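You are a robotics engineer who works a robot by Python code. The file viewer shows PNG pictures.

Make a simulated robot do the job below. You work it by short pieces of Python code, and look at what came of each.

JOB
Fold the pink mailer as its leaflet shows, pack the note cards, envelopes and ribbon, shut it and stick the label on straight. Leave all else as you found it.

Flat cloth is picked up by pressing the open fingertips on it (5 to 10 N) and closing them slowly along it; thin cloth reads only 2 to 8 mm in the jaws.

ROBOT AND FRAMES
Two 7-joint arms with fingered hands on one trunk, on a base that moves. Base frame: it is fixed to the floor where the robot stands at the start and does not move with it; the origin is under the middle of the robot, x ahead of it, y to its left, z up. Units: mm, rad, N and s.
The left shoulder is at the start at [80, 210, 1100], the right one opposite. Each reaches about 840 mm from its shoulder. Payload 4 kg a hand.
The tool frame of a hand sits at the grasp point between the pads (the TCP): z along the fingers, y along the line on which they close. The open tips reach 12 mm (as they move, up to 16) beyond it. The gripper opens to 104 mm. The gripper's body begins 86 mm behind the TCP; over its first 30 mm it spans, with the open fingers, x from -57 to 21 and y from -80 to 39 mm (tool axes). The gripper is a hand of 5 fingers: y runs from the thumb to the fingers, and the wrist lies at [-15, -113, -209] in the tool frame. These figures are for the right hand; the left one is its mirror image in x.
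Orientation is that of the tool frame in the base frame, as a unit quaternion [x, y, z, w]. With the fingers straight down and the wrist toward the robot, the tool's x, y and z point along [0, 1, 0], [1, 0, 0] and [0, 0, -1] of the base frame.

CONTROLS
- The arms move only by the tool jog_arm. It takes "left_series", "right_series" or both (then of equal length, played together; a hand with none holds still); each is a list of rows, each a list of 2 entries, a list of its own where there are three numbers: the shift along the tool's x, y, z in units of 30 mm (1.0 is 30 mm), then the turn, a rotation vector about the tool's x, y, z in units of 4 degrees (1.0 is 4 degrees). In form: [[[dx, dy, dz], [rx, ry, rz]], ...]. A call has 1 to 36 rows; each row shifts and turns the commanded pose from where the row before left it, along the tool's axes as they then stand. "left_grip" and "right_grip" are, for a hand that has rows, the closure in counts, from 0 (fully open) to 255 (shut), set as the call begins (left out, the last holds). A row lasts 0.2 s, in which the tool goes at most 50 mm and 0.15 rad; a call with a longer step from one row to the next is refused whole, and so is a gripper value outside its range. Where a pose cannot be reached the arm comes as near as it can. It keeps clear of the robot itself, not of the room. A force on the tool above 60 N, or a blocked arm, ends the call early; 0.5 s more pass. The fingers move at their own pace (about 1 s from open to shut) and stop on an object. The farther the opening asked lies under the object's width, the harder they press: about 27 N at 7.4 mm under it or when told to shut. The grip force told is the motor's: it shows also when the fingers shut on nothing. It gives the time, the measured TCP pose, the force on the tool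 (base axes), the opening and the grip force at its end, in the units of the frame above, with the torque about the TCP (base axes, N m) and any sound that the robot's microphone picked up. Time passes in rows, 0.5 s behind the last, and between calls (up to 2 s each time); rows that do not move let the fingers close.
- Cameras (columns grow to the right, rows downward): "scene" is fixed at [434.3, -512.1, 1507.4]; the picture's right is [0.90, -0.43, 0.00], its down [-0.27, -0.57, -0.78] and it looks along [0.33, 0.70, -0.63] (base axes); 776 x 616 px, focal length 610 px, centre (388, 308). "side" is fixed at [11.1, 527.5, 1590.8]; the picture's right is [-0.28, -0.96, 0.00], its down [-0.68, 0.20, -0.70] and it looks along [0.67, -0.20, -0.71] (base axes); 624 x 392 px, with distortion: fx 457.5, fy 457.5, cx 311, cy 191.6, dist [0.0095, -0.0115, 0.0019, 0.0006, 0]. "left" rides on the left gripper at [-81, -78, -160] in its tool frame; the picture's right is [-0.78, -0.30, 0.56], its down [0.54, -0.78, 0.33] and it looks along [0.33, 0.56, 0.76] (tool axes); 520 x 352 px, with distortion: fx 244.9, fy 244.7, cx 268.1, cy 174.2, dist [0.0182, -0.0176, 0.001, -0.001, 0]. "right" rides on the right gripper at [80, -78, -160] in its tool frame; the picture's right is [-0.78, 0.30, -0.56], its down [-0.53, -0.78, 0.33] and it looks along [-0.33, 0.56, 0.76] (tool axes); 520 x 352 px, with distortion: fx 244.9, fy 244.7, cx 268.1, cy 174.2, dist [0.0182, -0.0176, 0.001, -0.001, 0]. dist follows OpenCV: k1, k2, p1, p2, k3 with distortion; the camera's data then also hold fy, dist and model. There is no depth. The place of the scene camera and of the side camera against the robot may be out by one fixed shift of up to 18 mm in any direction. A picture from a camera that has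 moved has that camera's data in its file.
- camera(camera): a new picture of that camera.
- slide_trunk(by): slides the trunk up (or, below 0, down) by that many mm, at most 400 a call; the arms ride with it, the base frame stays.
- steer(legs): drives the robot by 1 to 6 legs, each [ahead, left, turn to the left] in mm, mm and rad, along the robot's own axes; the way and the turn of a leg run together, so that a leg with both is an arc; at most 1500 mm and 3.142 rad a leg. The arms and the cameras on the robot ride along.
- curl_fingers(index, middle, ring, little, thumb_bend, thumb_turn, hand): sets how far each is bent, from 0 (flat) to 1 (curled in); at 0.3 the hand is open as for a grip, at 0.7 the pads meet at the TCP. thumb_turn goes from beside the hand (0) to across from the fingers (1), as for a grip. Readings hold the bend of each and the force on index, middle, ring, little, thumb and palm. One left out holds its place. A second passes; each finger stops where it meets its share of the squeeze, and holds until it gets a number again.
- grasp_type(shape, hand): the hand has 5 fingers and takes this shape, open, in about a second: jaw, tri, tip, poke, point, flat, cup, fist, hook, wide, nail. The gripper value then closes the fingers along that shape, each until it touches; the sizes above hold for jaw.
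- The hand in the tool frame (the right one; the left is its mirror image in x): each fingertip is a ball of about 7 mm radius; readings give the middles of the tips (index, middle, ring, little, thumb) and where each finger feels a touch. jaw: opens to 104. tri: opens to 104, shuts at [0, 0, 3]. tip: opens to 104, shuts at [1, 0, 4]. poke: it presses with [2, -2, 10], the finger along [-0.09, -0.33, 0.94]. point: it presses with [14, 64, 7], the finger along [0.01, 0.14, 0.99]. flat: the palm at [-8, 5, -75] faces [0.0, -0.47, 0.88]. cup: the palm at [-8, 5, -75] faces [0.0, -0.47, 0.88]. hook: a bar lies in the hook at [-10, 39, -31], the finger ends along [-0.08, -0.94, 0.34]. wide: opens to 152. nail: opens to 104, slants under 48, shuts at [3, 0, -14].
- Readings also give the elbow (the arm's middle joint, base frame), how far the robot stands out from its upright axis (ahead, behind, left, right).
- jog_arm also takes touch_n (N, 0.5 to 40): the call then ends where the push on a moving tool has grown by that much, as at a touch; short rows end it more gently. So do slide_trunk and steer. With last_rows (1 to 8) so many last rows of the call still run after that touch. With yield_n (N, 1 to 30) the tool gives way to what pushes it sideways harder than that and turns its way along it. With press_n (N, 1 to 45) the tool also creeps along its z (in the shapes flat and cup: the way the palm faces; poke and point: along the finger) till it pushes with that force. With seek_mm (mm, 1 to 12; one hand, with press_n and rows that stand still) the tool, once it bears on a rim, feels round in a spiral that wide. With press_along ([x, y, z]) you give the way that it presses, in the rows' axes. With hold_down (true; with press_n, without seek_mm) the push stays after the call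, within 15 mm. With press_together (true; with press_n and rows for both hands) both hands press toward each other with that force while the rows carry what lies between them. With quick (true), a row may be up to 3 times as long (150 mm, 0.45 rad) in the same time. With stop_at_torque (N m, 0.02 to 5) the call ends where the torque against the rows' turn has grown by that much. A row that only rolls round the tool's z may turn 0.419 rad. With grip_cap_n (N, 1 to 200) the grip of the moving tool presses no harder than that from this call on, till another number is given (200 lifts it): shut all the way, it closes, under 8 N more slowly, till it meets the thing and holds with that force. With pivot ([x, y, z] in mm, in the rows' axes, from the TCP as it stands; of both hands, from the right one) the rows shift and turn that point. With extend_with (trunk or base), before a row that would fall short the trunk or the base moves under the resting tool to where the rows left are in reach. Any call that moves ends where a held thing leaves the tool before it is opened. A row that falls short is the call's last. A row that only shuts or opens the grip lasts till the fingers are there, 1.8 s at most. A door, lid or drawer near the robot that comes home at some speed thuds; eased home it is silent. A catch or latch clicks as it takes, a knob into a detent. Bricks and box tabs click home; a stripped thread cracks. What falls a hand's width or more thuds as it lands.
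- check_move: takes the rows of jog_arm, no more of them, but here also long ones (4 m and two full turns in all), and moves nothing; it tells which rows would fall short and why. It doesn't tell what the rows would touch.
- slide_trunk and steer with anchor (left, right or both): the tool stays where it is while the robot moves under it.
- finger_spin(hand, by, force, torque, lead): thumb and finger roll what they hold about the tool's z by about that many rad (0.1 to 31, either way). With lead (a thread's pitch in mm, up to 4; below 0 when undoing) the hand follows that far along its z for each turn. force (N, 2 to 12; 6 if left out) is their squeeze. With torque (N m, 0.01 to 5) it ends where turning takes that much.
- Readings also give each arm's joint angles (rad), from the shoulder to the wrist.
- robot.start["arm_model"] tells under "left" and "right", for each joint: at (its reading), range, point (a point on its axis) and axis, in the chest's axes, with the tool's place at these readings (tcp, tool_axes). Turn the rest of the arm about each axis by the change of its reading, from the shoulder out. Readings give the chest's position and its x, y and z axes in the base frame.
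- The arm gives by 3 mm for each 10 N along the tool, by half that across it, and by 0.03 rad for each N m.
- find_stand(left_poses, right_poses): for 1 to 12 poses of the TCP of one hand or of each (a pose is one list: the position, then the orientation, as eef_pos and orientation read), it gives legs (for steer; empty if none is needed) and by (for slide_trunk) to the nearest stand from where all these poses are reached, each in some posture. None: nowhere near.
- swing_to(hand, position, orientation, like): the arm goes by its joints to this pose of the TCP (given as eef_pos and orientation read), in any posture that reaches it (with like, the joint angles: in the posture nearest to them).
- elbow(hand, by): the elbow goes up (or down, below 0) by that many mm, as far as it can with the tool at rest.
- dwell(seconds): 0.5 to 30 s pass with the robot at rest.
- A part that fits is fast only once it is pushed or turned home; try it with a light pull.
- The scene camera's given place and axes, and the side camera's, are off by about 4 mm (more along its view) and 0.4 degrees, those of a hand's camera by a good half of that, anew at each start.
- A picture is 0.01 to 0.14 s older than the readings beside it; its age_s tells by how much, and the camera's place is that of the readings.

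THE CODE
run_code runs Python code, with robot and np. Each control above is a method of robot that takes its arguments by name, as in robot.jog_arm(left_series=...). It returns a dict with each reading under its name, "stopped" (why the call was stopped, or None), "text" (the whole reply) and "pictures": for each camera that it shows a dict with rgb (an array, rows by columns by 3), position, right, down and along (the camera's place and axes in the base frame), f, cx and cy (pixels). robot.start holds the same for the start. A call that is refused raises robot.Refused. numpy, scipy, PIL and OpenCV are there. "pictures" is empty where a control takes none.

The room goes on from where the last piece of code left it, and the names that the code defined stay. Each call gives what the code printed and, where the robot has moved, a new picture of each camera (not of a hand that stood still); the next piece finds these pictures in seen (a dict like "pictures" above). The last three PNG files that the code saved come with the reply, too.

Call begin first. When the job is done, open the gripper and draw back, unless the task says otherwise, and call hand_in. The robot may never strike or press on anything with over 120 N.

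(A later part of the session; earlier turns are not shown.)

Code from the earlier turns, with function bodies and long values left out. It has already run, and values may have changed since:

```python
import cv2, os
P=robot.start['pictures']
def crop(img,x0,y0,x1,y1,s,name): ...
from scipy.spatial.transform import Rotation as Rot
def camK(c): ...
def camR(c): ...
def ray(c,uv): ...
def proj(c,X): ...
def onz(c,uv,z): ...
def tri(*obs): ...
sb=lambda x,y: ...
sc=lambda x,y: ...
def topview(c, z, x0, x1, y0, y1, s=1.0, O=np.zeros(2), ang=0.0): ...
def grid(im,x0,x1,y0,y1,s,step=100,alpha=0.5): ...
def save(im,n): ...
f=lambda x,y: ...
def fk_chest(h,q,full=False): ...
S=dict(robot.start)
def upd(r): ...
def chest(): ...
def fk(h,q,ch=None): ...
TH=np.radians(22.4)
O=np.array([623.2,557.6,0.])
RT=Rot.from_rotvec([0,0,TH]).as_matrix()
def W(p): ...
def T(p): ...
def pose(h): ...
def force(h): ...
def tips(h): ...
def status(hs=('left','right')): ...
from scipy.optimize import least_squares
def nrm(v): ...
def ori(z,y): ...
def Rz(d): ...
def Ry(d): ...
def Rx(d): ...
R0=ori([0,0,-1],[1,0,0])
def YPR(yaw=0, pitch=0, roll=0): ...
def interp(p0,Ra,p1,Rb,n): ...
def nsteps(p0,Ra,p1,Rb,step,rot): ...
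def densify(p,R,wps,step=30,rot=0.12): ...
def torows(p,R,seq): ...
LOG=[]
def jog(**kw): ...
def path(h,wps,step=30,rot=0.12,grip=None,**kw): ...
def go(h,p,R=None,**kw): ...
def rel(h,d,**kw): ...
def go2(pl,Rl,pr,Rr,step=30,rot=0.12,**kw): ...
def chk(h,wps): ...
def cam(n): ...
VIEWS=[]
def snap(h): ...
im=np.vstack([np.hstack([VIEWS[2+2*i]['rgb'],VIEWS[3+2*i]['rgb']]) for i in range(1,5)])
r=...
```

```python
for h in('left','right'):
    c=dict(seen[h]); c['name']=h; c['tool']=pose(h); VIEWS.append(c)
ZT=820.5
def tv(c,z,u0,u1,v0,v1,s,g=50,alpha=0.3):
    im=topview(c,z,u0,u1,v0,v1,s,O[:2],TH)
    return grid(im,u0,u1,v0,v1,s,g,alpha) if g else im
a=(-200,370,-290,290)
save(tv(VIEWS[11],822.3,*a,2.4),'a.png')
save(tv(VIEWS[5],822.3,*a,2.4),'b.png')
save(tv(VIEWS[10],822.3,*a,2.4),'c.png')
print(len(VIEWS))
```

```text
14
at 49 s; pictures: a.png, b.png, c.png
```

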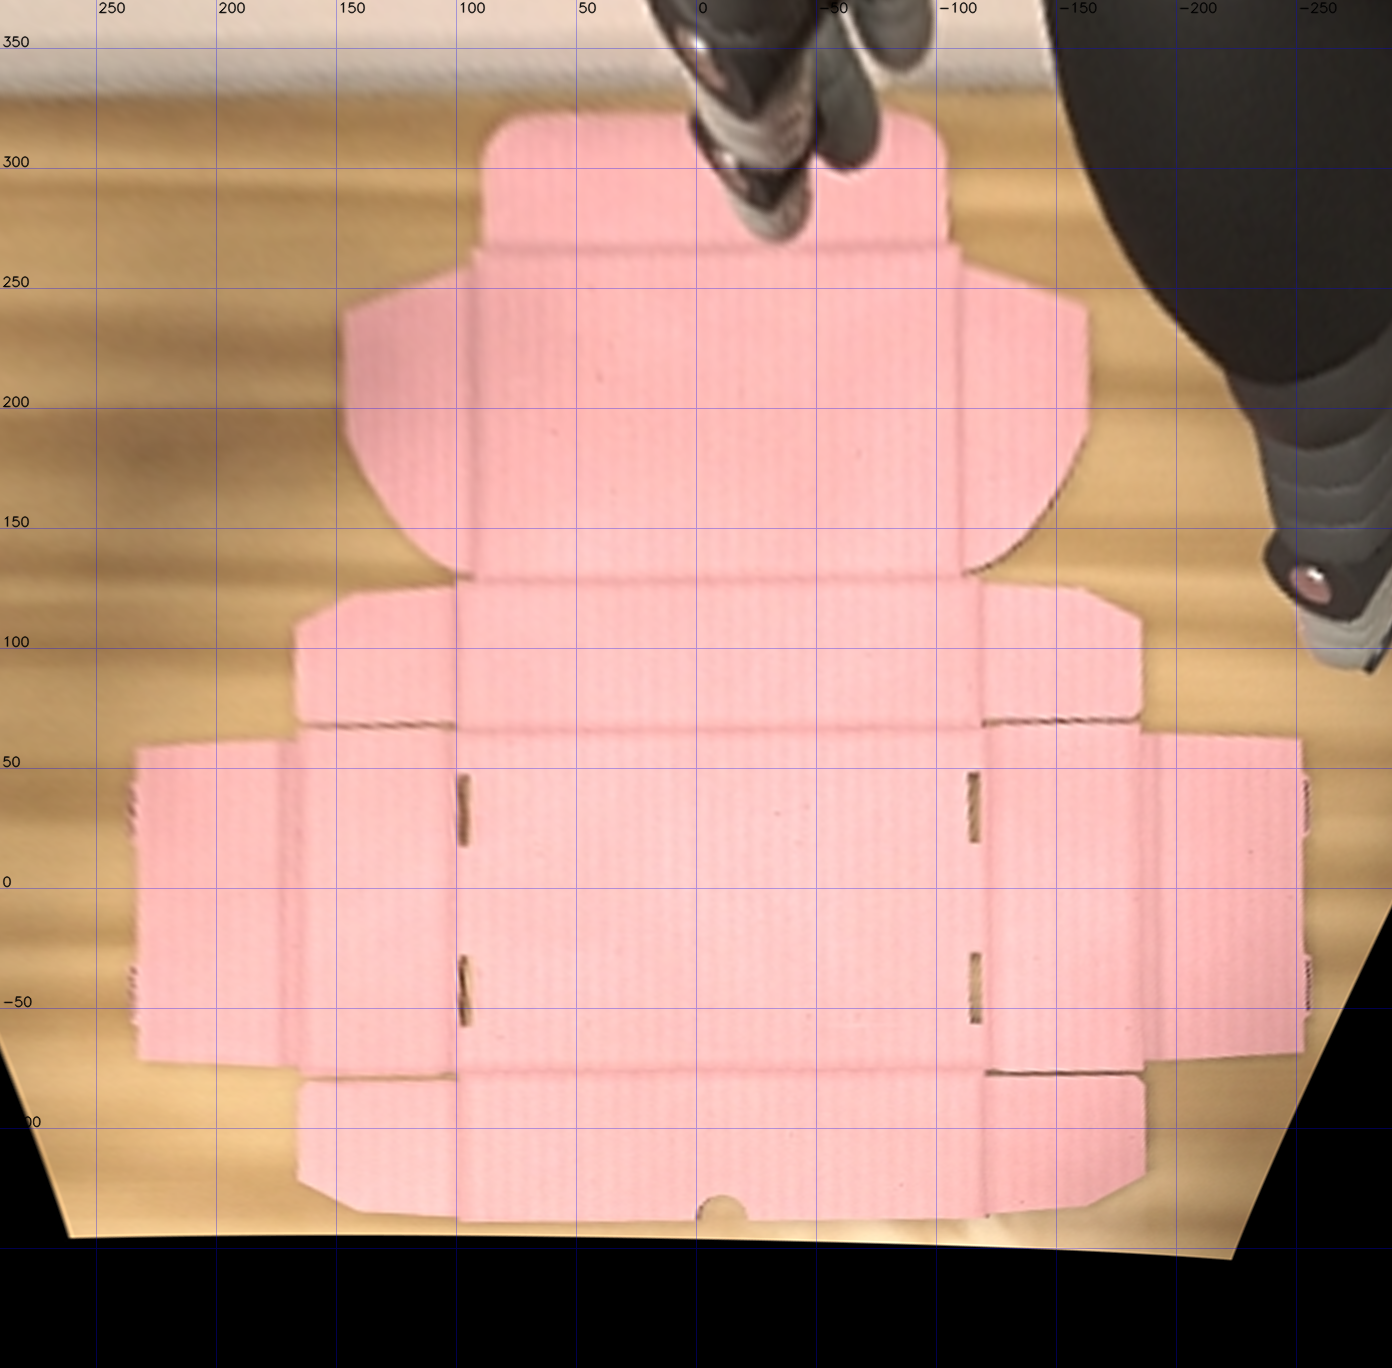

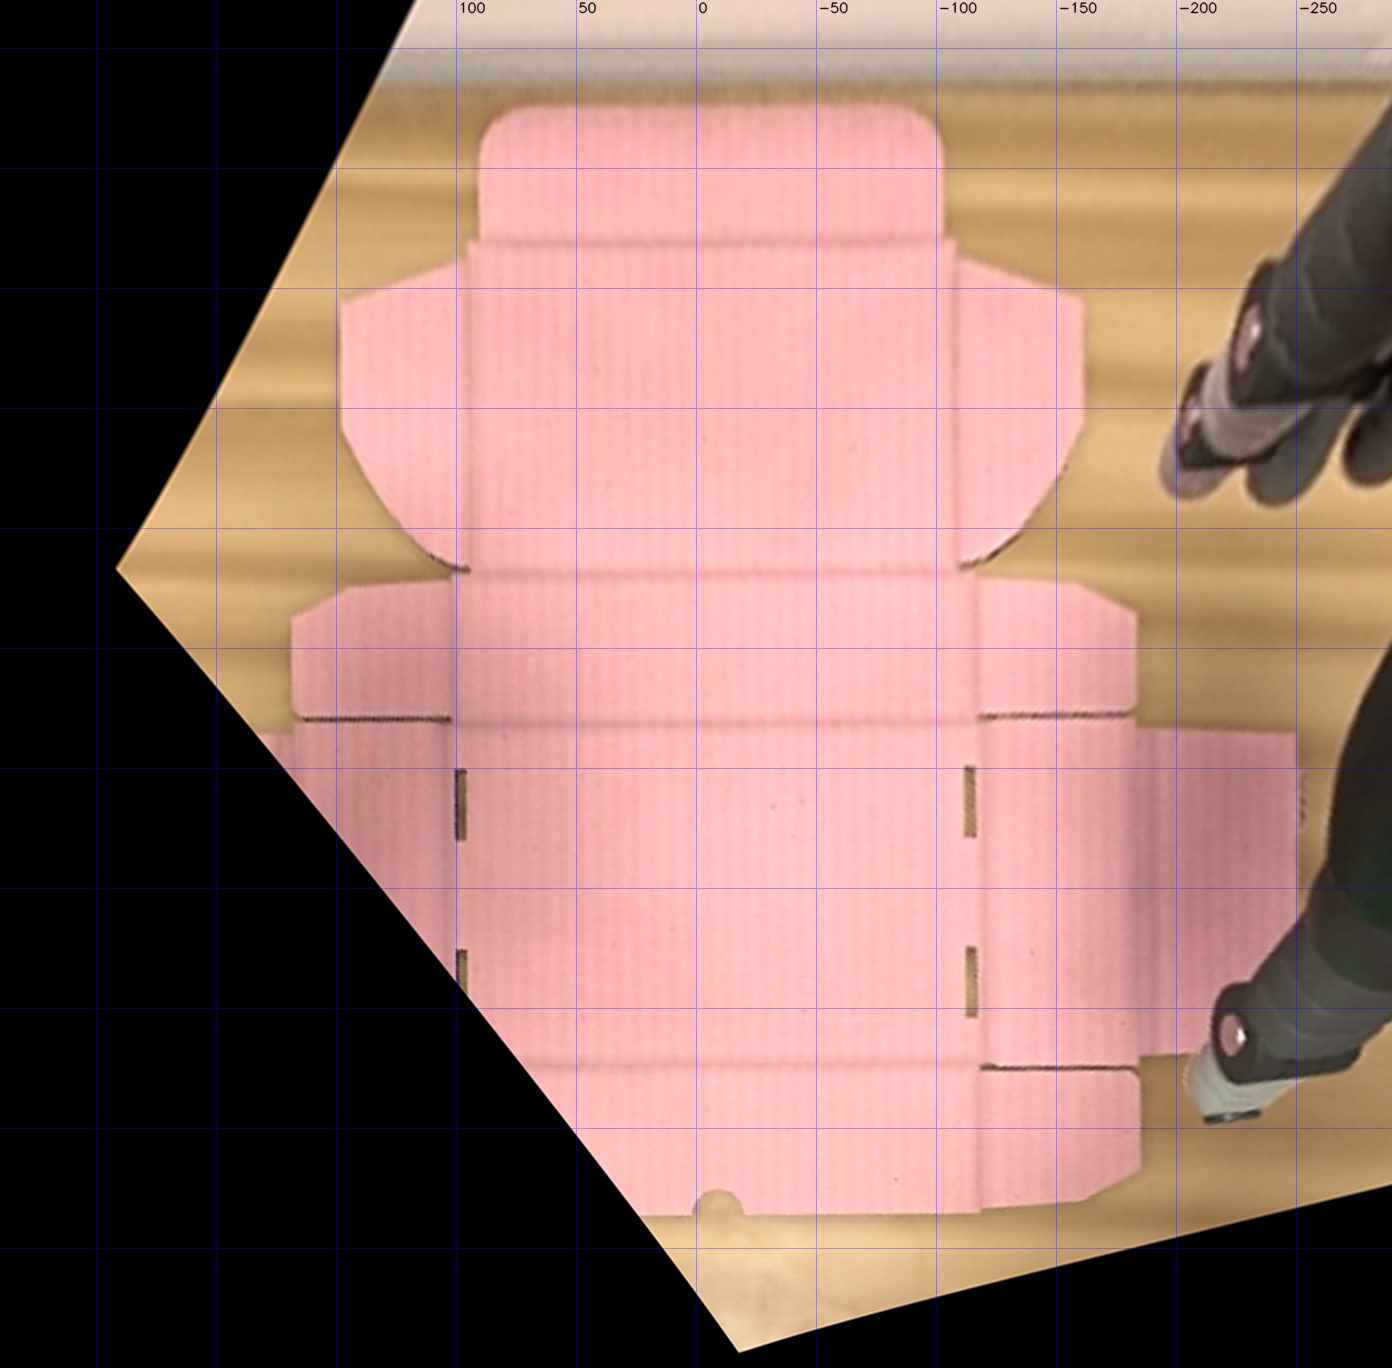

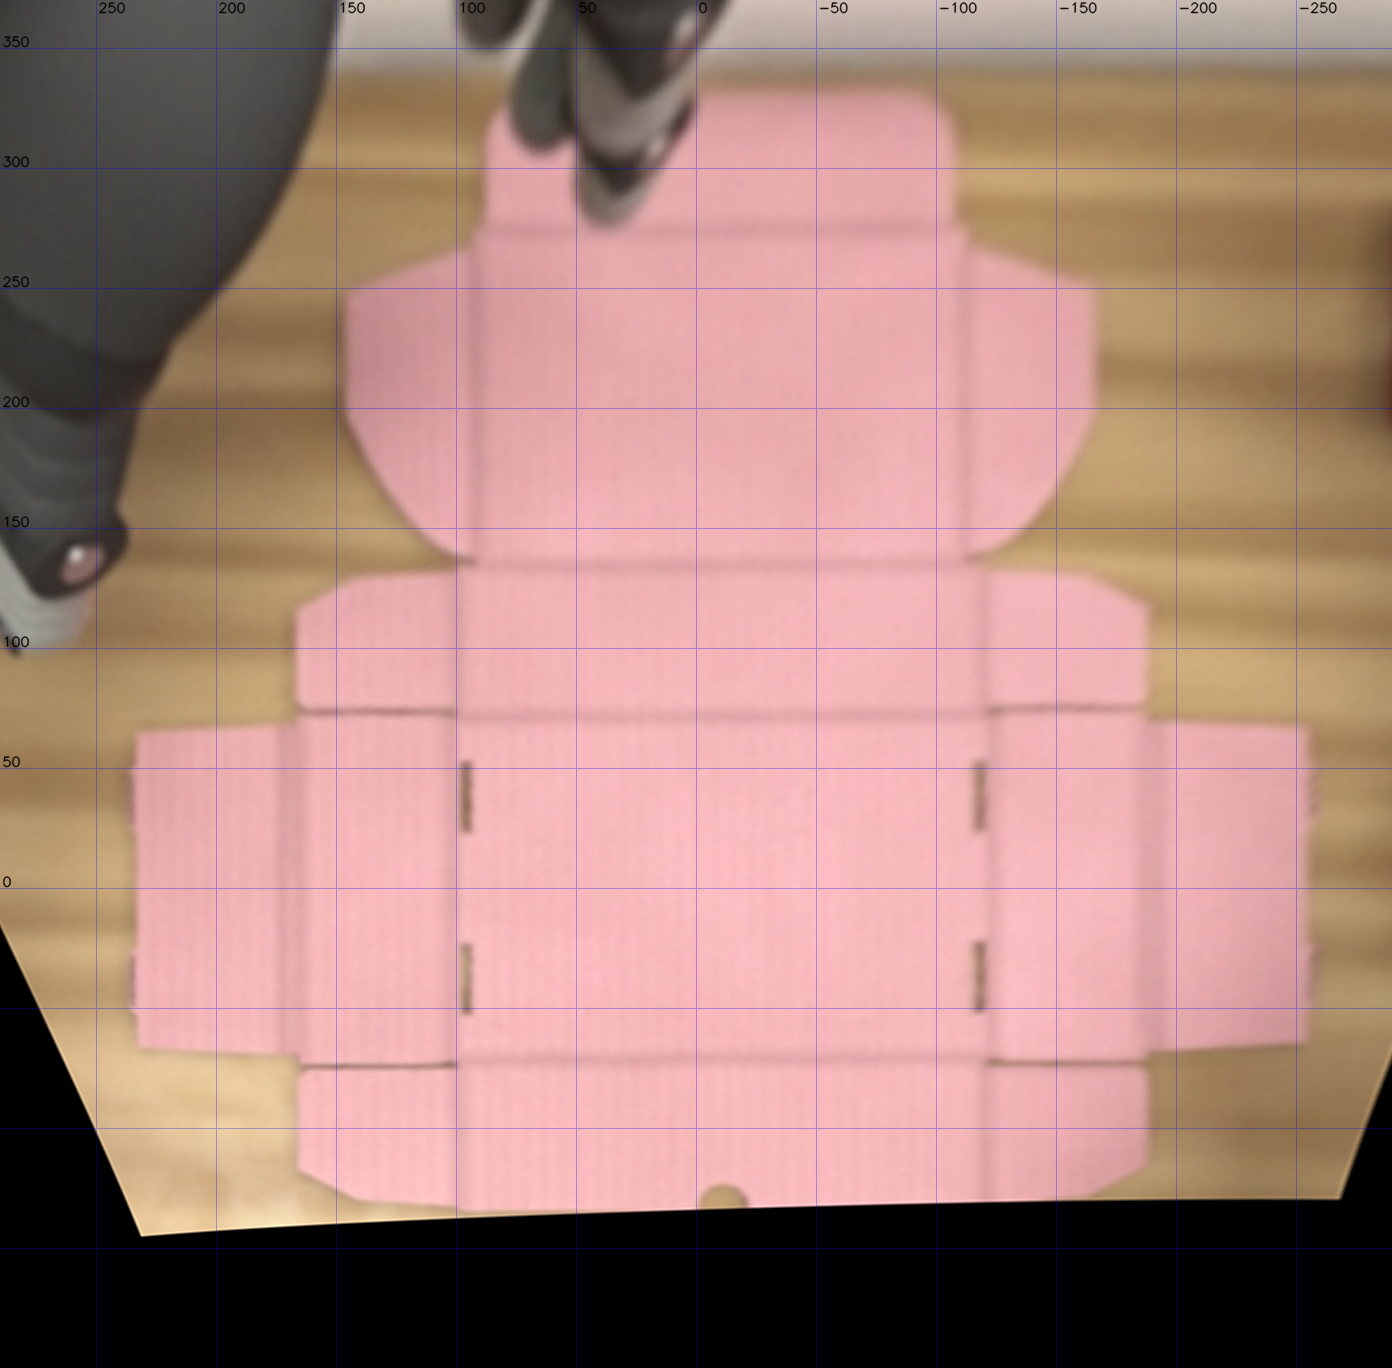

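```python
D=dict(a=71.,b=111.5,bw=109.5,hf=62.3,hb=63.3,ld=138.5,lw=101.5,tk=56.5,tw=97.,dw=54.,el=67.,so=62.5,sp=8.5,si=59.5)
def panels(D=D):
    a,b,bw,hf,hb,ld,lw,tk,tw,dw,el,so,sp,si=[D[k] for k in 'a b bw hf hb ld lw tk tw dw el so sp si'.split()]
    Pn={}
    Pn['base']=(None,None,None,[(-a,-b),(a,-b),(a,b),(-a,b)])
    notch=[(-a-hf+10.5*np.sin(t),10.5*np.cos(t)) for t in np.linspace(0,np.pi,7)]
    Pn['front']=('base',(-a,0),(0,1),[(-a,-bw),(-a,bw),(-a-hf,bw)]+notch+[(-a-hf,-bw)])
    Pn['back']=('base',(a,0),(0,-1),[(a,-bw),(a+hb,-bw),(a+hb,bw),(a,bw)])
    u1=a+hb;u2=u1+ld
    Pn['lid']=('back',(u1,0),(0,-1),[(u1,-lw),(u2,-lw),(u2,lw),(u1,lw)])
    r=18
    Pn['tuck']=('lid',(u2,0),(0,-1),[(u2,-tw)]+[(u2+tk-r+r*np.sin(t),-tw+r-r*np.cos(t)) for t in np.linspace(0,np.pi/2,4)]+[(u2+tk-r+r*np.cos(t),tw-r+r*np.sin(t)) for t in np.linspace(0,np.pi/2,4)]+[(u2,tw)])
    for s,n in((1,'L'),(-1,'R')):
        Pn['dust'+n]=('lid',(0,s*lw),(s,0),[(u1+2,s*lw),(u1+6,s*(lw+13)),(u1+17,s*(lw+27)),(u1+38,s*(lw+42)),(u1+62,s*(lw+dw)),(u1+112,s*(lw+dw)),(u1+131,s*lw)])
        for g,m,par in((-1,'F','front'),(1,'B','back')):
            Pn['ear'+m+n]=(par,(0,s*bw),(s,0),[(g*(a+3),s*bw),(g*(a+3),s*(bw+el-3)),(g*(a+6),s*(bw+el)),(g*(a+45),s*(bw+el)),(g*(a+58),s*(bw+43)),(g*(a+60.5),s*bw)])
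        Pn['side'+n]=('base',(0,s*b),(s,0),[(-a-1.5,s*b),(a+1.5,s*b),(a+1.5,s*(b+so)),(-a-1.5,s*(b+so))])
        Pn['spine'+n]=('side'+n,(0,s*(b+so)),(s,0),[(-a+3,s*(b+so)),(a-3,s*(b+so)),(a-3,s*(b+so+sp)),(-a+3,s*(b+so+sp))])
        Pn['inner'+n]=('spine'+n,(0,s*(b+so+sp)),(s,0),[(-a+3,s*(b+so+sp)),(a-3,s*(b+so+sp)),(a-6,s*(b+so+sp+si)),(-a+6,s*(b+so+sp+si))])
    return Pn
PN=panels()
BOX=dict(u=-3.,v=-10.,yaw=0.3,z=ZT+1.0,pitch=0.,roll=0.)
for k in PN:
    if k!='base': BOX[k]=0.
def frames(B,Pn=None):
    Pn=Pn or PN; F={}
    for k,(par,p,ax,poly) in Pn.items():
        if par is None: F[k]=(Rz(B['yaw'])@Ry(B['pitch'])@Rx(B['roll']),np.array([B['u'],B['v'],B['z']]))
        else:
            Rp,tp=F[par]; Rk=Rot.from_rotvec(np.radians(B[k])*np.array([ax[0],ax[1],0.])).as_matrix(); pp=np.array([p[0],p[1],0.])
            F[k]=(Rp@Rk,tp+Rp@(pp-Rk@pp))
    return F
def bpt(B,k,u,v,w=0.,F=None):
    R,t=(F or frames(B))[k]; return R@np.array([u,v,w])+t
def polys(B,Pn=None):
    Pn=Pn or PN;F=frames(B,Pn)
    return {k:np.array([[x,y,0] for x,y in Pn[k][3]])@F[k][0].T+F[k][1] for k in Pn}
# camera in table frame with corrections
CAL={k:np.zeros(6) for k in('scene','side','left','right')}
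def camT(c,cal=None):
    cal=(cal or CAL)[c['name']]
    Rc=camR(c)@RT; p=T(c['position'])
    return Rot.from_rotvec(cal[3:]*1e-3).as_matrix()@Rc, p+Rc.T@cal[:3]
def pj(c,X,cal=None):
    Rc,p=camT(c,cal);K,d=camK(c);Y=(np.atleast_2d(X)-p)@Rc.T
    zz=np.maximum(Y[:,2],1e-3); x=Y[:,0]/zz;y=Y[:,1]/zz;r2=np.minimum(x*x+y*y,3);f=1+d[0]*r2+d[1]*r2*r2
    xd=x*f+2*d[2]*x*y+d[3]*(r2+2*x*x); yd=y*f+d[2]*(r2+2*y*y)+2*d[3]*x*y
    return np.stack([K[0,0]*xd+K[0,2],K[1,1]*yd+K[1,2]],-1)
def rayT(c,uv):
    Rc,p=camT(c);K,d=camK(c);q=cv2.undistortPoints(np.array([[uv]],float),K,d)[0,0]
    return p,nrm(Rc.T@np.array([q[0],q[1],1.]))
def onzT(c,uv,z):
    o,v=rayT(c,uv); return o+v*(z-o[2])/v[2]
def triT(*obs):
    A=np.zeros((3,3));b=np.zeros(3);rs=[]
    for c,uv in obs:
        o,v=rayT(c,uv);M=np.eye(3)-np.outer(v,v);A+=M;b+=M@o;rs.append((o,M))
    X=np.linalg.solve(A,b); return X,np.round([float(np.linalg.norm(M@(X-o))) for o,M in rs],1)
def pinkness(rgb):
    x=rgb.astype(np.float32)+3; R_,G_,B_=x[...,0],x[...,1],x[...,2]
    return np.minimum((B_-G_)/R_+0.10, (R_-G_)/R_-0.06)
from scipy.ndimage import map_coordinates
def outline_samples(Pn,B,step=6):
    pl=polys(B,Pn); big=np.zeros((1400,1400),np.uint8)
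    for k,p in pl.items(): cv2.fillPoly(big,[np.int32((p[:,:2]-[B['u'],B['v']])*2+700)],255)
    big=cv2.morphologyEx(big,cv2.MORPH_CLOSE,np.ones((9,9),np.uint8))
    out=[]
    for k,(par,p,ax,poly) in Pn.items():
        n=len(poly)
        for i in range(n):
            A_,B_=pl[k][i],pl[k][(i+1)%n];L=np.linalg.norm(B_-A_)
            if L<15: continue
            nn=np.array([-(B_-A_)[1],(B_-A_)[0],0])/L
            for t in np.arange(5,L-4,step)/L:
                X=A_+(B_-A_)*t
                ins=[big[tuple(np.int32(((X+sg*3*nn)[:2]-[B['u'],B['v']])*2+700)[::-1])]>0 for sg in(1,-1)]
                if ins[0]!=ins[1]: out.append((k,i,t,1 if ins[1] else -1))
    return out
SM=outline_samples(PN,BOX); print(len(SM))
def samp_pts(Pn,B):
    pl=polys(B,Pn);X=[];N=[]
    for k,i,t,sg in SM:
        A_,B_=pl[k][i],pl[k][(i+1)%len(pl[k])];X.append(A_+(B_-A_)*t);d=(B_-A_)/np.linalg.norm(B_-A_);N.append(sg*np.array([-d[1],d[0],0]))
    return np.array(X),np.array(N)
def find_edges(c,X,N,rng):
    pk=pinkness(c['rgb']); a=pj(c,X); Tn=np.cross([0,0,1],N); t=pj(c,X+Tn)-a; t/=np.linalg.norm(t,axis=1)[:,None]
    n=np.stack([-t[:,1],t[:,0]],1); n*=np.sign(np.sum(n*(pj(c,X+N)-a),1))[:,None]
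    ss=np.arange(-rng-2,rng+2.01,0.25); Q=a[:,None]+ss[None,:,None]*n[:,None]
    H,Wd=pk.shape; ok=(Q[...,0].min(1)>1)&(Q[...,0].max(1)<Wd-2)&(Q[...,1].min(1)>1)&(Q[...,1].max(1)<H-2)
    img=c['rgb'].astype(np.float32); bg=img[...,2]-img[...,1]
    v=map_coordinates(bg,[Q[...,1],Q[...,0]],order=1); pv=map_coordinates(pk,[Q[...,1],Q[...,0]],order=1); br=map_coordinates(img[...,0],[Q[...,1],Q[...,0]],order=1)
    out=[]
    for j in np.where(ok)[0]:
        vi,vo=v[j,:5].mean(),v[j,-5:].mean()
        if not(pv[j,:5].mean()>0.03 and vi-vo>25 and br[j,-5:].mean()>100): continue
        m=(vi+vo)/2; idx=np.where((v[j,:-1]>m)&(v[j,1:]<=m))[0]
        if len(idx)!=1: continue
        i=idx[0]; s=ss[i]+0.25*(v[j,i]-m)/(v[j,i]-v[j,i+1]); out.append((j,*(a[j]+s*n[j]),*n[j]))
    return np.array(out)
for k in('scene','side'):
    c=[v for v in VIEWS if v['name']==k][0]; CAL[k][:3]=(camR(c)@RT)@np.array([-3,-10,-13.])
dk=list(D.keys())
def unpack(x):
    cal={k:x[6*i:6*i+6] for i,k in enumerate(('scene','side','left','right'))}
    B=dict(BOX);B.update(u=x[24],v=x[25],yaw=x[26]); return cal,B,dict(zip(dk,x[27:]))
x=np.concatenate([CAL[k] for k in('scene','side','left','right')]+[[BOX['u'],BOX['v'],BOX['yaw']],[D[k] for k in dk]]); x00=x.copy()
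for rng in(7,5,3,2.5):
    cal,B,Dd=unpack(x); CAL.update(cal); X,N=samp_pts(panels(Dd),B)
    E=[find_edges(c,X,N,rng) for c in VIEWS]
    def res(x):
        cal,B,Dd=unpack(x);X,N=samp_pts(panels(Dd),B);r=[]
        for c,e in zip(VIEWS,E):
            if len(e): r.append(np.sum((pj(c,X[e[:,0].astype(int)],cal)-e[:,1:3])*e[:,3:5],1))
        sig=np.concatenate([[8,8,8,7,7,7]*2,[2,2,2,4,4,4]*2,[50,50,50],[1.5]*len(dk)])
        return np.concatenate(r+[(x-x00)/sig*2])
    o=least_squares(res,x,loss='soft_l1',f_scale=0.7); x=o.x
    print([len(e) for e in E],np.sqrt(np.mean(o.fun**2)))
cal,B,Dd=unpack(x); CAL.update(cal); print(cal,B,Dd,sep='\n')
```

```text
255
[207, 203, 129, 141, 140, 131, 130, 128, 139, 132, 176, 209, 83, 100] 0.5846813889309593
[214, 206, 133, 144, 144, 138, 135, 129, 143, 139, 183, 207, 84, 101] 0.5552991606595337
[217, 211, 140, 149, 146, 143, 137, 132, 148, 152, 189, 221, 87, 103] 0.5424085415651306
[220, 212, 142, 149, 147, 143, 138, 133, 151, 152, 189, 224, 88, 104] 0.5302927352149515
{'scene': array([ 8.97, 11.52, -0.  ,  0.02, -1.26,  6.77]), 'side': array([ 9.62,  4.55,  7.74,  2.81, -2.54,  2.44]), 'left': array([ 0.87, -0.45, -1.78,  4.83, -2.65,  3.48]), 'right': array([ 5.74, -0.94, -0.17,  2.27,  3.74,  3.58])}
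{'u': np.float64(-1.776276094022098), 'v': np.float64(-11.058861199542216), 'yaw': np.float64(0.5458222373811149), 'z': 821.5, 'pitch': 0.0, 'roll': 0.0, 'front': 0.0, 'back': 0.0, 'lid': 0.0, 'tuck': 0.0, 'dustL': 0.0, 'earFL': 0.0, 'earBL': 0.0, 'sideL': 0.0, 'spineL': 0.0, 'innerL': 0.0, 'dustR': 0.0, 'earFR': 0.0, 'earBR': 0.0, 'sideR': 0.0, 'spineR': 0.0, 'innerR': 0.0}
{'a': np.float64(72.32941440349828), 'b': np.float64(112.47997423139962), 'bw': np.float64(109.31140431285843), 'hf': np.float64(62.60746905968602), 'hb': np.float64(63.95913858666263), 'ld': np.float64(138.50001018358563), 'lw': np.float64(104.3185853017303), 'tk': np.float64(56.50001257724103), 'tw': np.float64(97.88347910943389), 'dw': np.float64(52.03002515409578), 'el': np.float64(68.510726485323), 'so': np.float64(63.479972777734964), 'sp': np.float64(9.479968039160285), 'si': np.float64(60.281060235770326)}
at 49 s; pictures: none, as the robot has not moved
```

```python
D.update(a=71.7,b=112.,bw=109.5,hf=62.5,hb=63.7,ld=138.5,lw=102.5,tk=56.5,tw=97.3,dw=53.3,el=67.5,so=63.,sp=9.,si=60.)
PN=panels(); BOX.update(u=float(B['u']),v=float(B['v']),yaw=float(B['yaw']))
def named(n,c=None):
    c=dict(c or seen[n]); c['name']=n; return c
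def getc(n): return named(n,cam(n))
def planeview(c,P0,ex,ey,x0,x1,y0,y1,s,g=10,alpha=0.25,lab=2):
    xs=np.arange(x0,x1,1/s); ys=np.arange(y0,y1,1/s); Xg,Yg=np.meshgrid(xs,ys)
    X=P0+Xg.reshape(-1,1)*np.array(ex)+Yg.reshape(-1,1)*np.array(ey); uv=pj(c,X).astype(np.float32)
    Rc,p=camT(c); Y=(X-p)@Rc.T; bad=(Y[:,2]<1)|((Y[:,0]**2+Y[:,1]**2)>2.5*Y[:,2]**2); uv[bad]=-10
    im=cv2.remap(c['rgb'],uv[:,0].reshape(Xg.shape),uv[:,1].reshape(Xg.shape),cv2.INTER_CUBIC)
    if not g: return im
    o=im.copy()
    for x in np.arange(np.ceil(x0/g)*g,x1,g): q=int(round((x-x0)*s)); cv2.line(o,(q,0),(q,o.shape[0]),(0,255,255) if x else (255,0,0),1)
    for y in np.arange(np.ceil(y0/g)*g,y1,g): q=int(round((y-y0)*s)); cv2.line(o,(0,q),(o.shape[1],q),(0,255,255) if y else (255,0,0),1)
    o=cv2.addWeighted(o,alpha,im,1-alpha,0)
    for x in np.arange(np.ceil(x0/g/lab)*g*lab,x1,g*lab): cv2.putText(o,str(int(x)),(int((x-x0)*s)+1,11),0,0.4,(0,0,160),1,cv2.LINE_AA)
    for y in np.arange(np.ceil(y0/g/lab)*g*lab,y1,g*lab): cv2.putText(o,str(int(y)),(1,int((y-y0)*s)-1),0,0.4,(0,0,160),1,cv2.LINE_AA)
    return o
rel('right',[0,0,200]); rel('left',[0,0,200])
sc_=getc('scene'); Rc,pc=camT(sc_); print(pc)
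pt=T([500,-120,1200]); xr=nrm(pt+[0,0,40]-pc); yy=nrm(np.cross(xr,[0,0,1])); Rt=np.column_stack([xr,yy,np.cross(xr,yy)])
print(pt,Rt); print(chk('right',[([-250,-400,1200],YPR(0,0)),(pt,Rt)]))
for n,uv in (('top left',(496,180)),('bot left',(424,362))): pass
s0=named('scene',P['scene']); s1=named('side',P['side'])
print('leaflet TL',triT((s0,(495.5,180)),(s1,(356,36))),'BL',triT((s0,(424,361)),(s1,(389,155))),'BR',triT((s0,(689,520)),(s1,(490,96))))
```

```text
[-581.67 -928.54 1498.47]
[-372.12 -579.52 1200.  ] [[ 0.43  0.86 -0.28]
 [ 0.72 -0.51 -0.46]
 [-0.54  0.   -0.84]]
every row is in reach
right fingertips at the last pose, as now bent (base frame): [[499.0, -121.0, 1196.0], [496.0, -103.0, 1244.0], [492.0, -112.0, 1259.0], [490.0, -118.0, 1271.0], [499.0, -94.0, 1231.0]]
leaflet TL (array([ 121.63, -505.13, 1084.45]), array([1., 1.])) BL (array([ -26.3 , -506.86,  825.15]), array([0., 0.])) BR (array([ -25.34, -925.13,  827.41]), array([1.4, 1.4]))
at 52 s; pictures: scene, right, left, side
```

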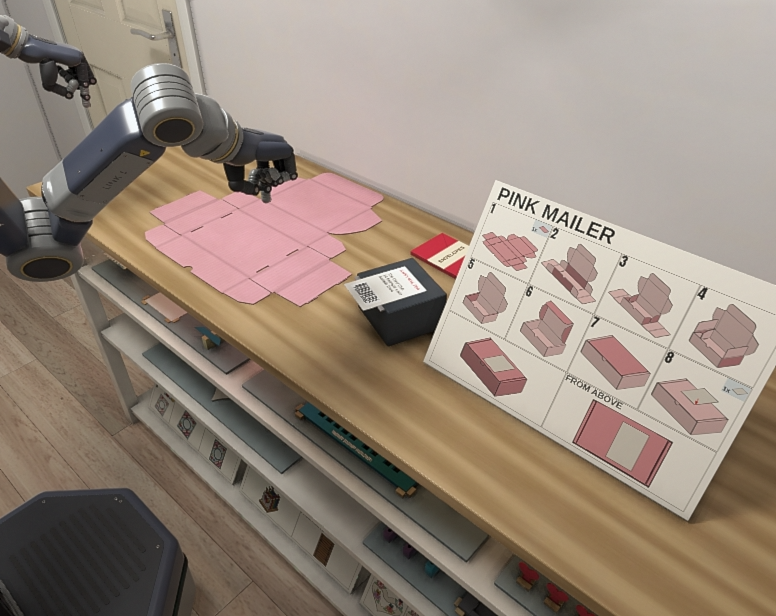

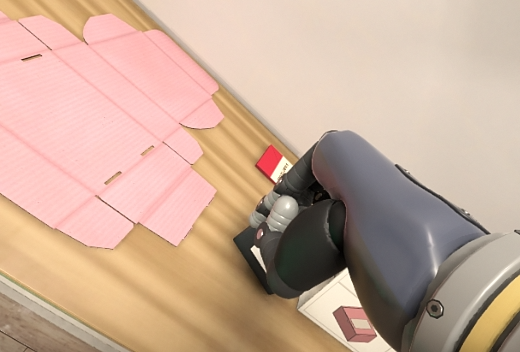

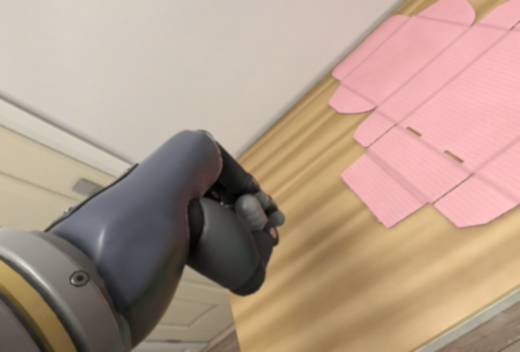

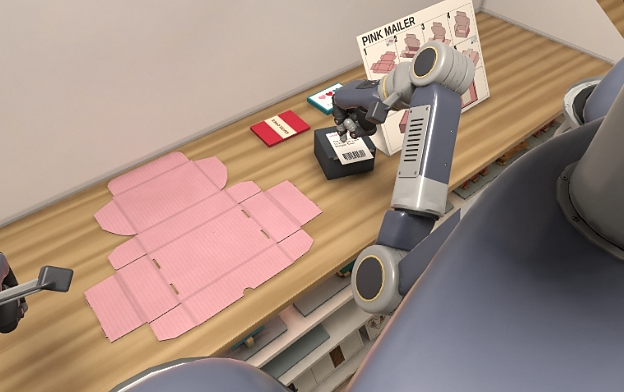

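```python
pt=np.array([-340,-560,1200.]); xr=nrm(pt+[0,0,30]-pc); yy=nrm(np.cross(xr,[0,0,1])); Rt=np.column_stack([xr,yy,np.cross(xr,yy)])
path('right',[([-200,-400,1200],YPR(0,0)),(pt,Rt)],step=40)
HV={}
def handview(name,x0=0):
    upd(robot.dwell(seconds=0.6)); c=getc('scene'); p,R=pose('right'); HV[name]=(c,p,R,np.array(S['right_fingertips']))
    im=planeview(c,p+x0*R[:,0],R[:,1],R[:,2],-100,125,-150,30,3.1)
    for t in S['right_fingertips']:
        o,v=rayT(c,pj(c,p+R@np.array(t))[0]); X=o+v*((p+x0*R[:,0]-o)@R[:,0])/(v@R[:,0]); q=R.T@(X-p)
        cv2.circle(im,(int((q[1]+100)*3.1),int((q[2]+150)*3.1)),3,(255,0,0),-1)
    cv2.putText(im,name,(500,40),0,0.8,(0,0,0),2); print(name,S['right_bend'],S['right_fingertips']); return im
ims=[handview('poke')]
for sh in('point','nail','jaw'):
    upd(robot.grasp_type(shape=sh,hand='right')); ims.append(handview(sh))
save(np.vstack([np.hstack(ims[:2]),np.hstack(ims[2:])]),'a.png')
ims=[]
upd(robot.grasp_type(shape='nail',hand='right'))
jog(right_series=[[[0,0,0],[0,0,0]]]*3,right_grip=170); ims.append(handview('nail170'))
jog(right_series=[[[0,0,0],[0,0,0]]]*3,right_grip=250); ims.append(handview('nail250'))
upd(robot.grasp_type(shape='flat',hand='right')); ims.append(handview('flat'))
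upd(robot.curl_fingers(index=0,middle=1,ring=1,little=1,thumb_bend=1,thumb_turn=1,hand='right')); ims.append(handview('idx0'))
save(np.vstack([np.hstack(ims[:2]),np.hstack(ims[2:])]),'b.png')
```

```text
poke [0.71, 0.93, 0.95, 0.96, 1.0, 1.0] [[1.5, 0.9, 3.3], [-8.3, -4.1, -47.0], [-25.3, -7.0, -55.3], [-37.4, -7.8, -60.9], [6.6, -3.4, -41.9]]
point [0.29, 1.0, 1.0, 1.0, 0.99, 0.87] [[13.5, 58.6, 2.7], [-10.2, -7.0, -57.0], [-26.0, -9.8, -63.2], [-37.6, -10.3, -66.6], [18.0, 31.2, -26.5]]
nail [0.3, 0.93, 0.95, 0.96, 0.3, 0.97] [[0.3, 58.7, 2.0], [-9.1, -2.8, -46.4], [-25.1, -7.8, -55.6], [-36.1, -8.3, -61.8], [0.3, -58.5, 2.4]]
jaw [0.3, 0.3, 0.3, 0.31, 0.3, 0.97] [[6.3, 58.9, 4.1], [-11.4, 58.0, 3.1], [-26.9, 59.7, 0.2], [-43.3, 56.2, -18.6], [0.3, -58.5, 2.4]]
nail170 [0.68, 0.93, 0.95, 0.96, 0.49, 1.0] [[2.1, 24.1, -14.0], [-9.4, -3.5, -47.4], [-25.4, -6.6, -55.2], [-37.5, -7.6, -61.7], [2.0, -25.1, -15.4]]
nail250 [0.75, 0.93, 0.95, 0.96, 0.5, 1.0] [[4.1, 9.0, -12.7], [-9.6, -4.2, -47.0], [-25.4, -6.6, -55.2], [-35.8, -7.4, -62.8], [3.1, -8.8, -15.1]]
flat [0.0, 0.0, 0.0, 0.0, 0.7, 0.0] [[12.1, 96.4, -23.6], [-11.3, 106.7, -19.7], [-33.2, 96.4, -23.8], [-55.1, 74.5, -35.4], [41.0, 56.0, -47.0]]
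idx0 [0.0, 0.53, 0.59, 0.6, 0.99, 0.34] [[12.1, 96.4, -23.6], [-11.4, 24.4, 8.8], [-30.1, 20.9, 1.3], [-53.5, 18.7, -13.6], [32.7, 38.1, -41.8]]
at 72 s; pictures: scene, right, side, a.png, b.png
```

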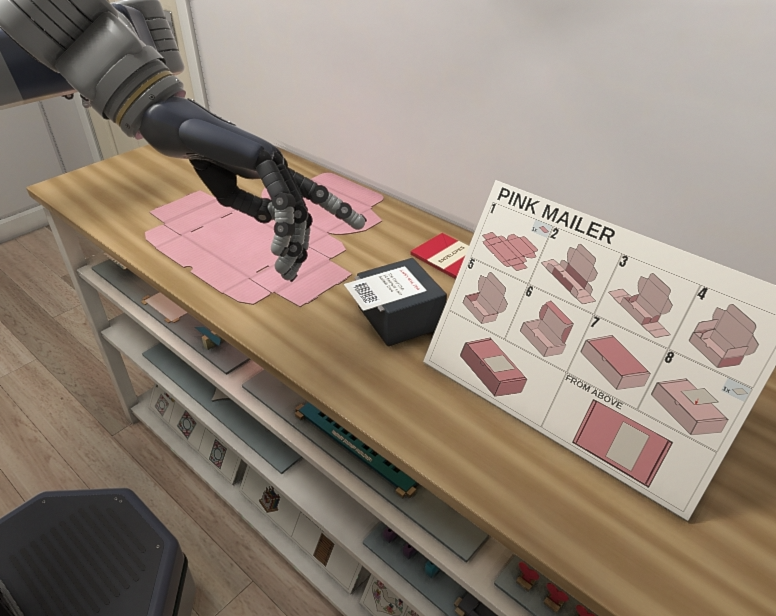

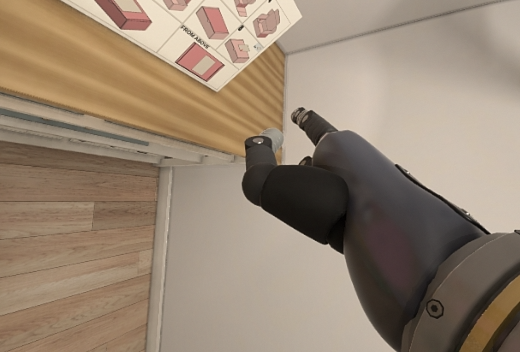

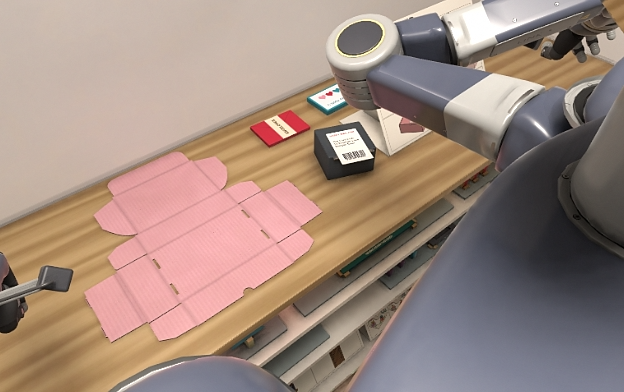

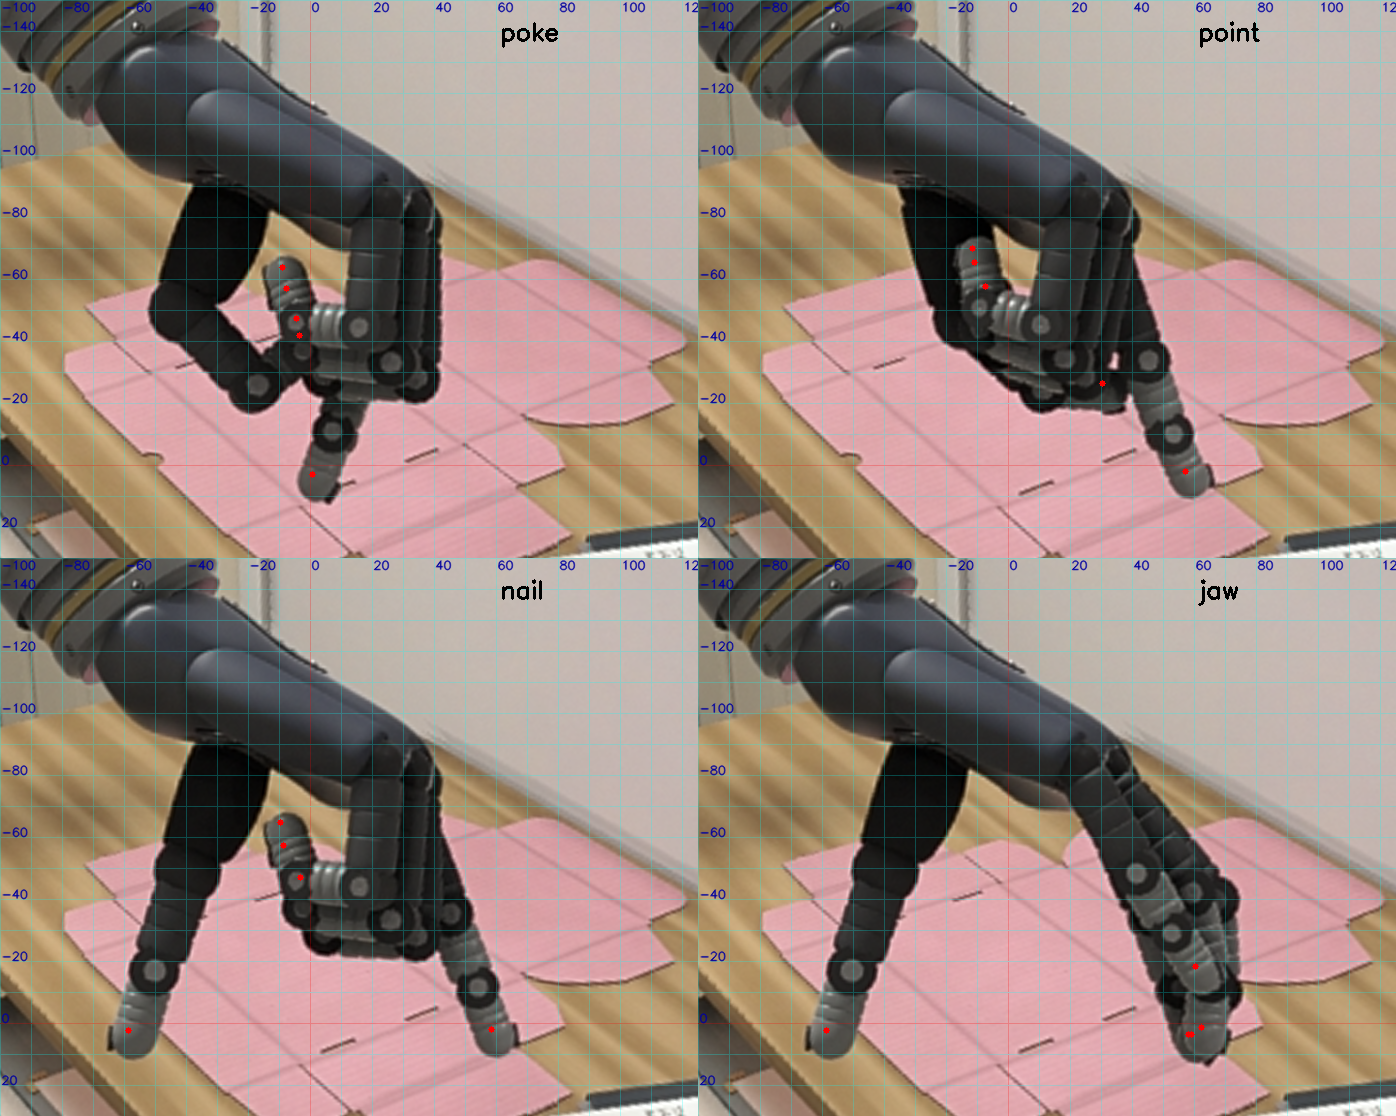

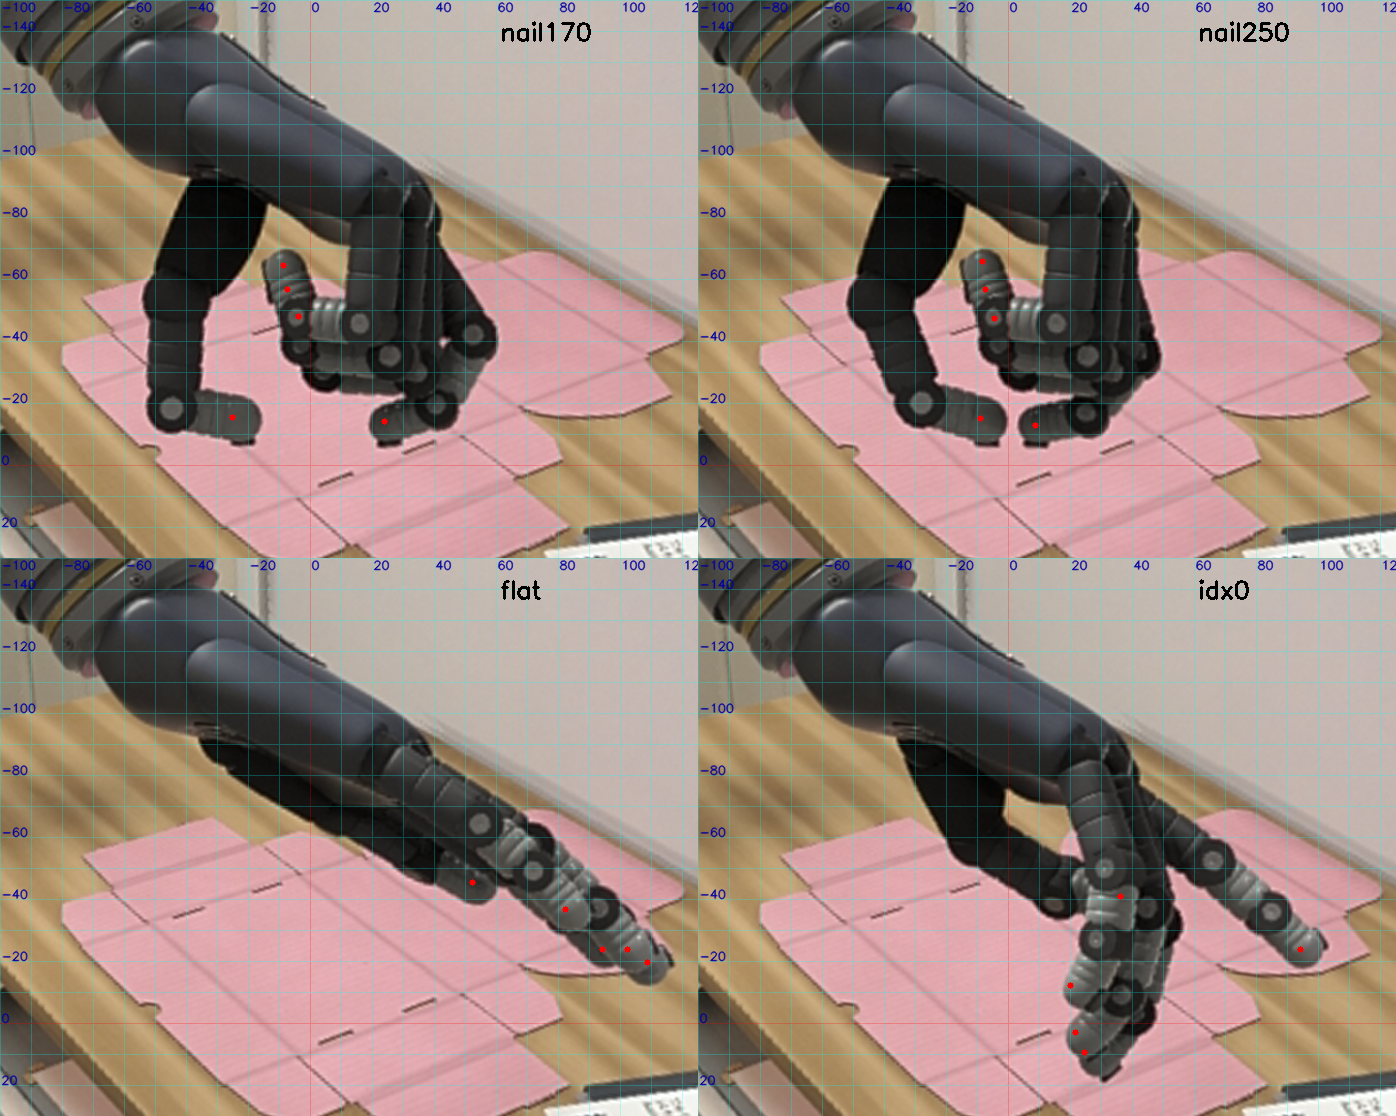

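```python
ims=[]
upd(robot.dwell(seconds=2)); print(S['right_bend'],S['right_finger forces'])
upd(robot.grasp_type(shape='point',hand='right')); upd(robot.dwell(seconds=1))
upd(robot.curl_fingers(index=0,hand='right')); upd(robot.dwell(seconds=1)); ims.append(handview('long'))
upd(robot.grasp_type(shape='poke',hand='right')); upd(robot.dwell(seconds=1))
upd(robot.curl_fingers(index=0,hand='right')); upd(robot.dwell(seconds=1.5)); ims.append(handview('long2'))
upd(robot.grasp_type(shape='nail',hand='right')); upd(robot.dwell(seconds=1))
jog(right_series=[[[0,0,0],[0,0,0]]]*3,right_grip=170)
c=getc('right'); crop(c['rgb'],200,120,380,300,6,'b.png')
upd(robot.curl_fingers(index=0,hand='right')); upd(robot.dwell(seconds=1.5)); ims.append(handview('thumbnail'))
upd(robot.grasp_type(shape='nail',hand='right')); upd(robot.dwell(seconds=1))
jog(right_series=[[[0,0,0],[0,0,0]]]*3,right_grip=170)
upd(robot.curl_fingers(thumb_bend=0,hand='right')); upd(robot.dwell(seconds=1.5)); ims.append(handview('indexnail'))
save(np.vstack([np.hstack(ims[:2]),np.hstack(ims[2:])]),'a.png')
c,p,R,_=HV['nail170']; save(planeview(c,p,R[:,1],R[:,2],-60,60,-40,10,10,g=5,alpha=0.15),'c.png')
```

```text
[0.0, 0.88, 0.9, 0.91, 1.0, 0.9] [0.1, 0.1, 0.1, 0.0, 0.0, 0.1]
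long [0.0, 1.0, 1.0, 1.0, 0.98, 0.87] [[11.7, 98.2, -26.1], [-10.3, -6.6, -57.2], [-24.7, -8.9, -62.3], [-36.8, -9.1, -67.4], [18.4, 31.1, -27.6]]
long2 [0.13, 0.93, 0.95, 0.96, 1.0, 1.0] [[9.7, 83.0, -11.3], [-7.6, -4.5, -46.7], [-25.2, -6.9, -55.3], [-36.4, -9.6, -60.9], [7.2, -3.1, -41.7]]
thumbnail [0.0, 0.93, 0.95, 0.96, 0.45, 1.0] [[11.8, 96.3, -25.3], [-9.3, -4.0, -47.4], [-25.2, -6.9, -55.3], [-36.2, -7.9, -61.9], [1.9, -25.8, -15.4]]
indexnail [0.68, 0.93, 0.95, 0.96, 0.0, 1.0] [[2.2, 24.3, -14.5], [-9.3, -4.0, -47.4], [-25.2, -6.9, -55.3], [-37.0, -7.5, -61.9], [-15.9, -75.6, -9.2]]
at 101 s; pictures: scene, right, side, b.png, a.png, c.png
```

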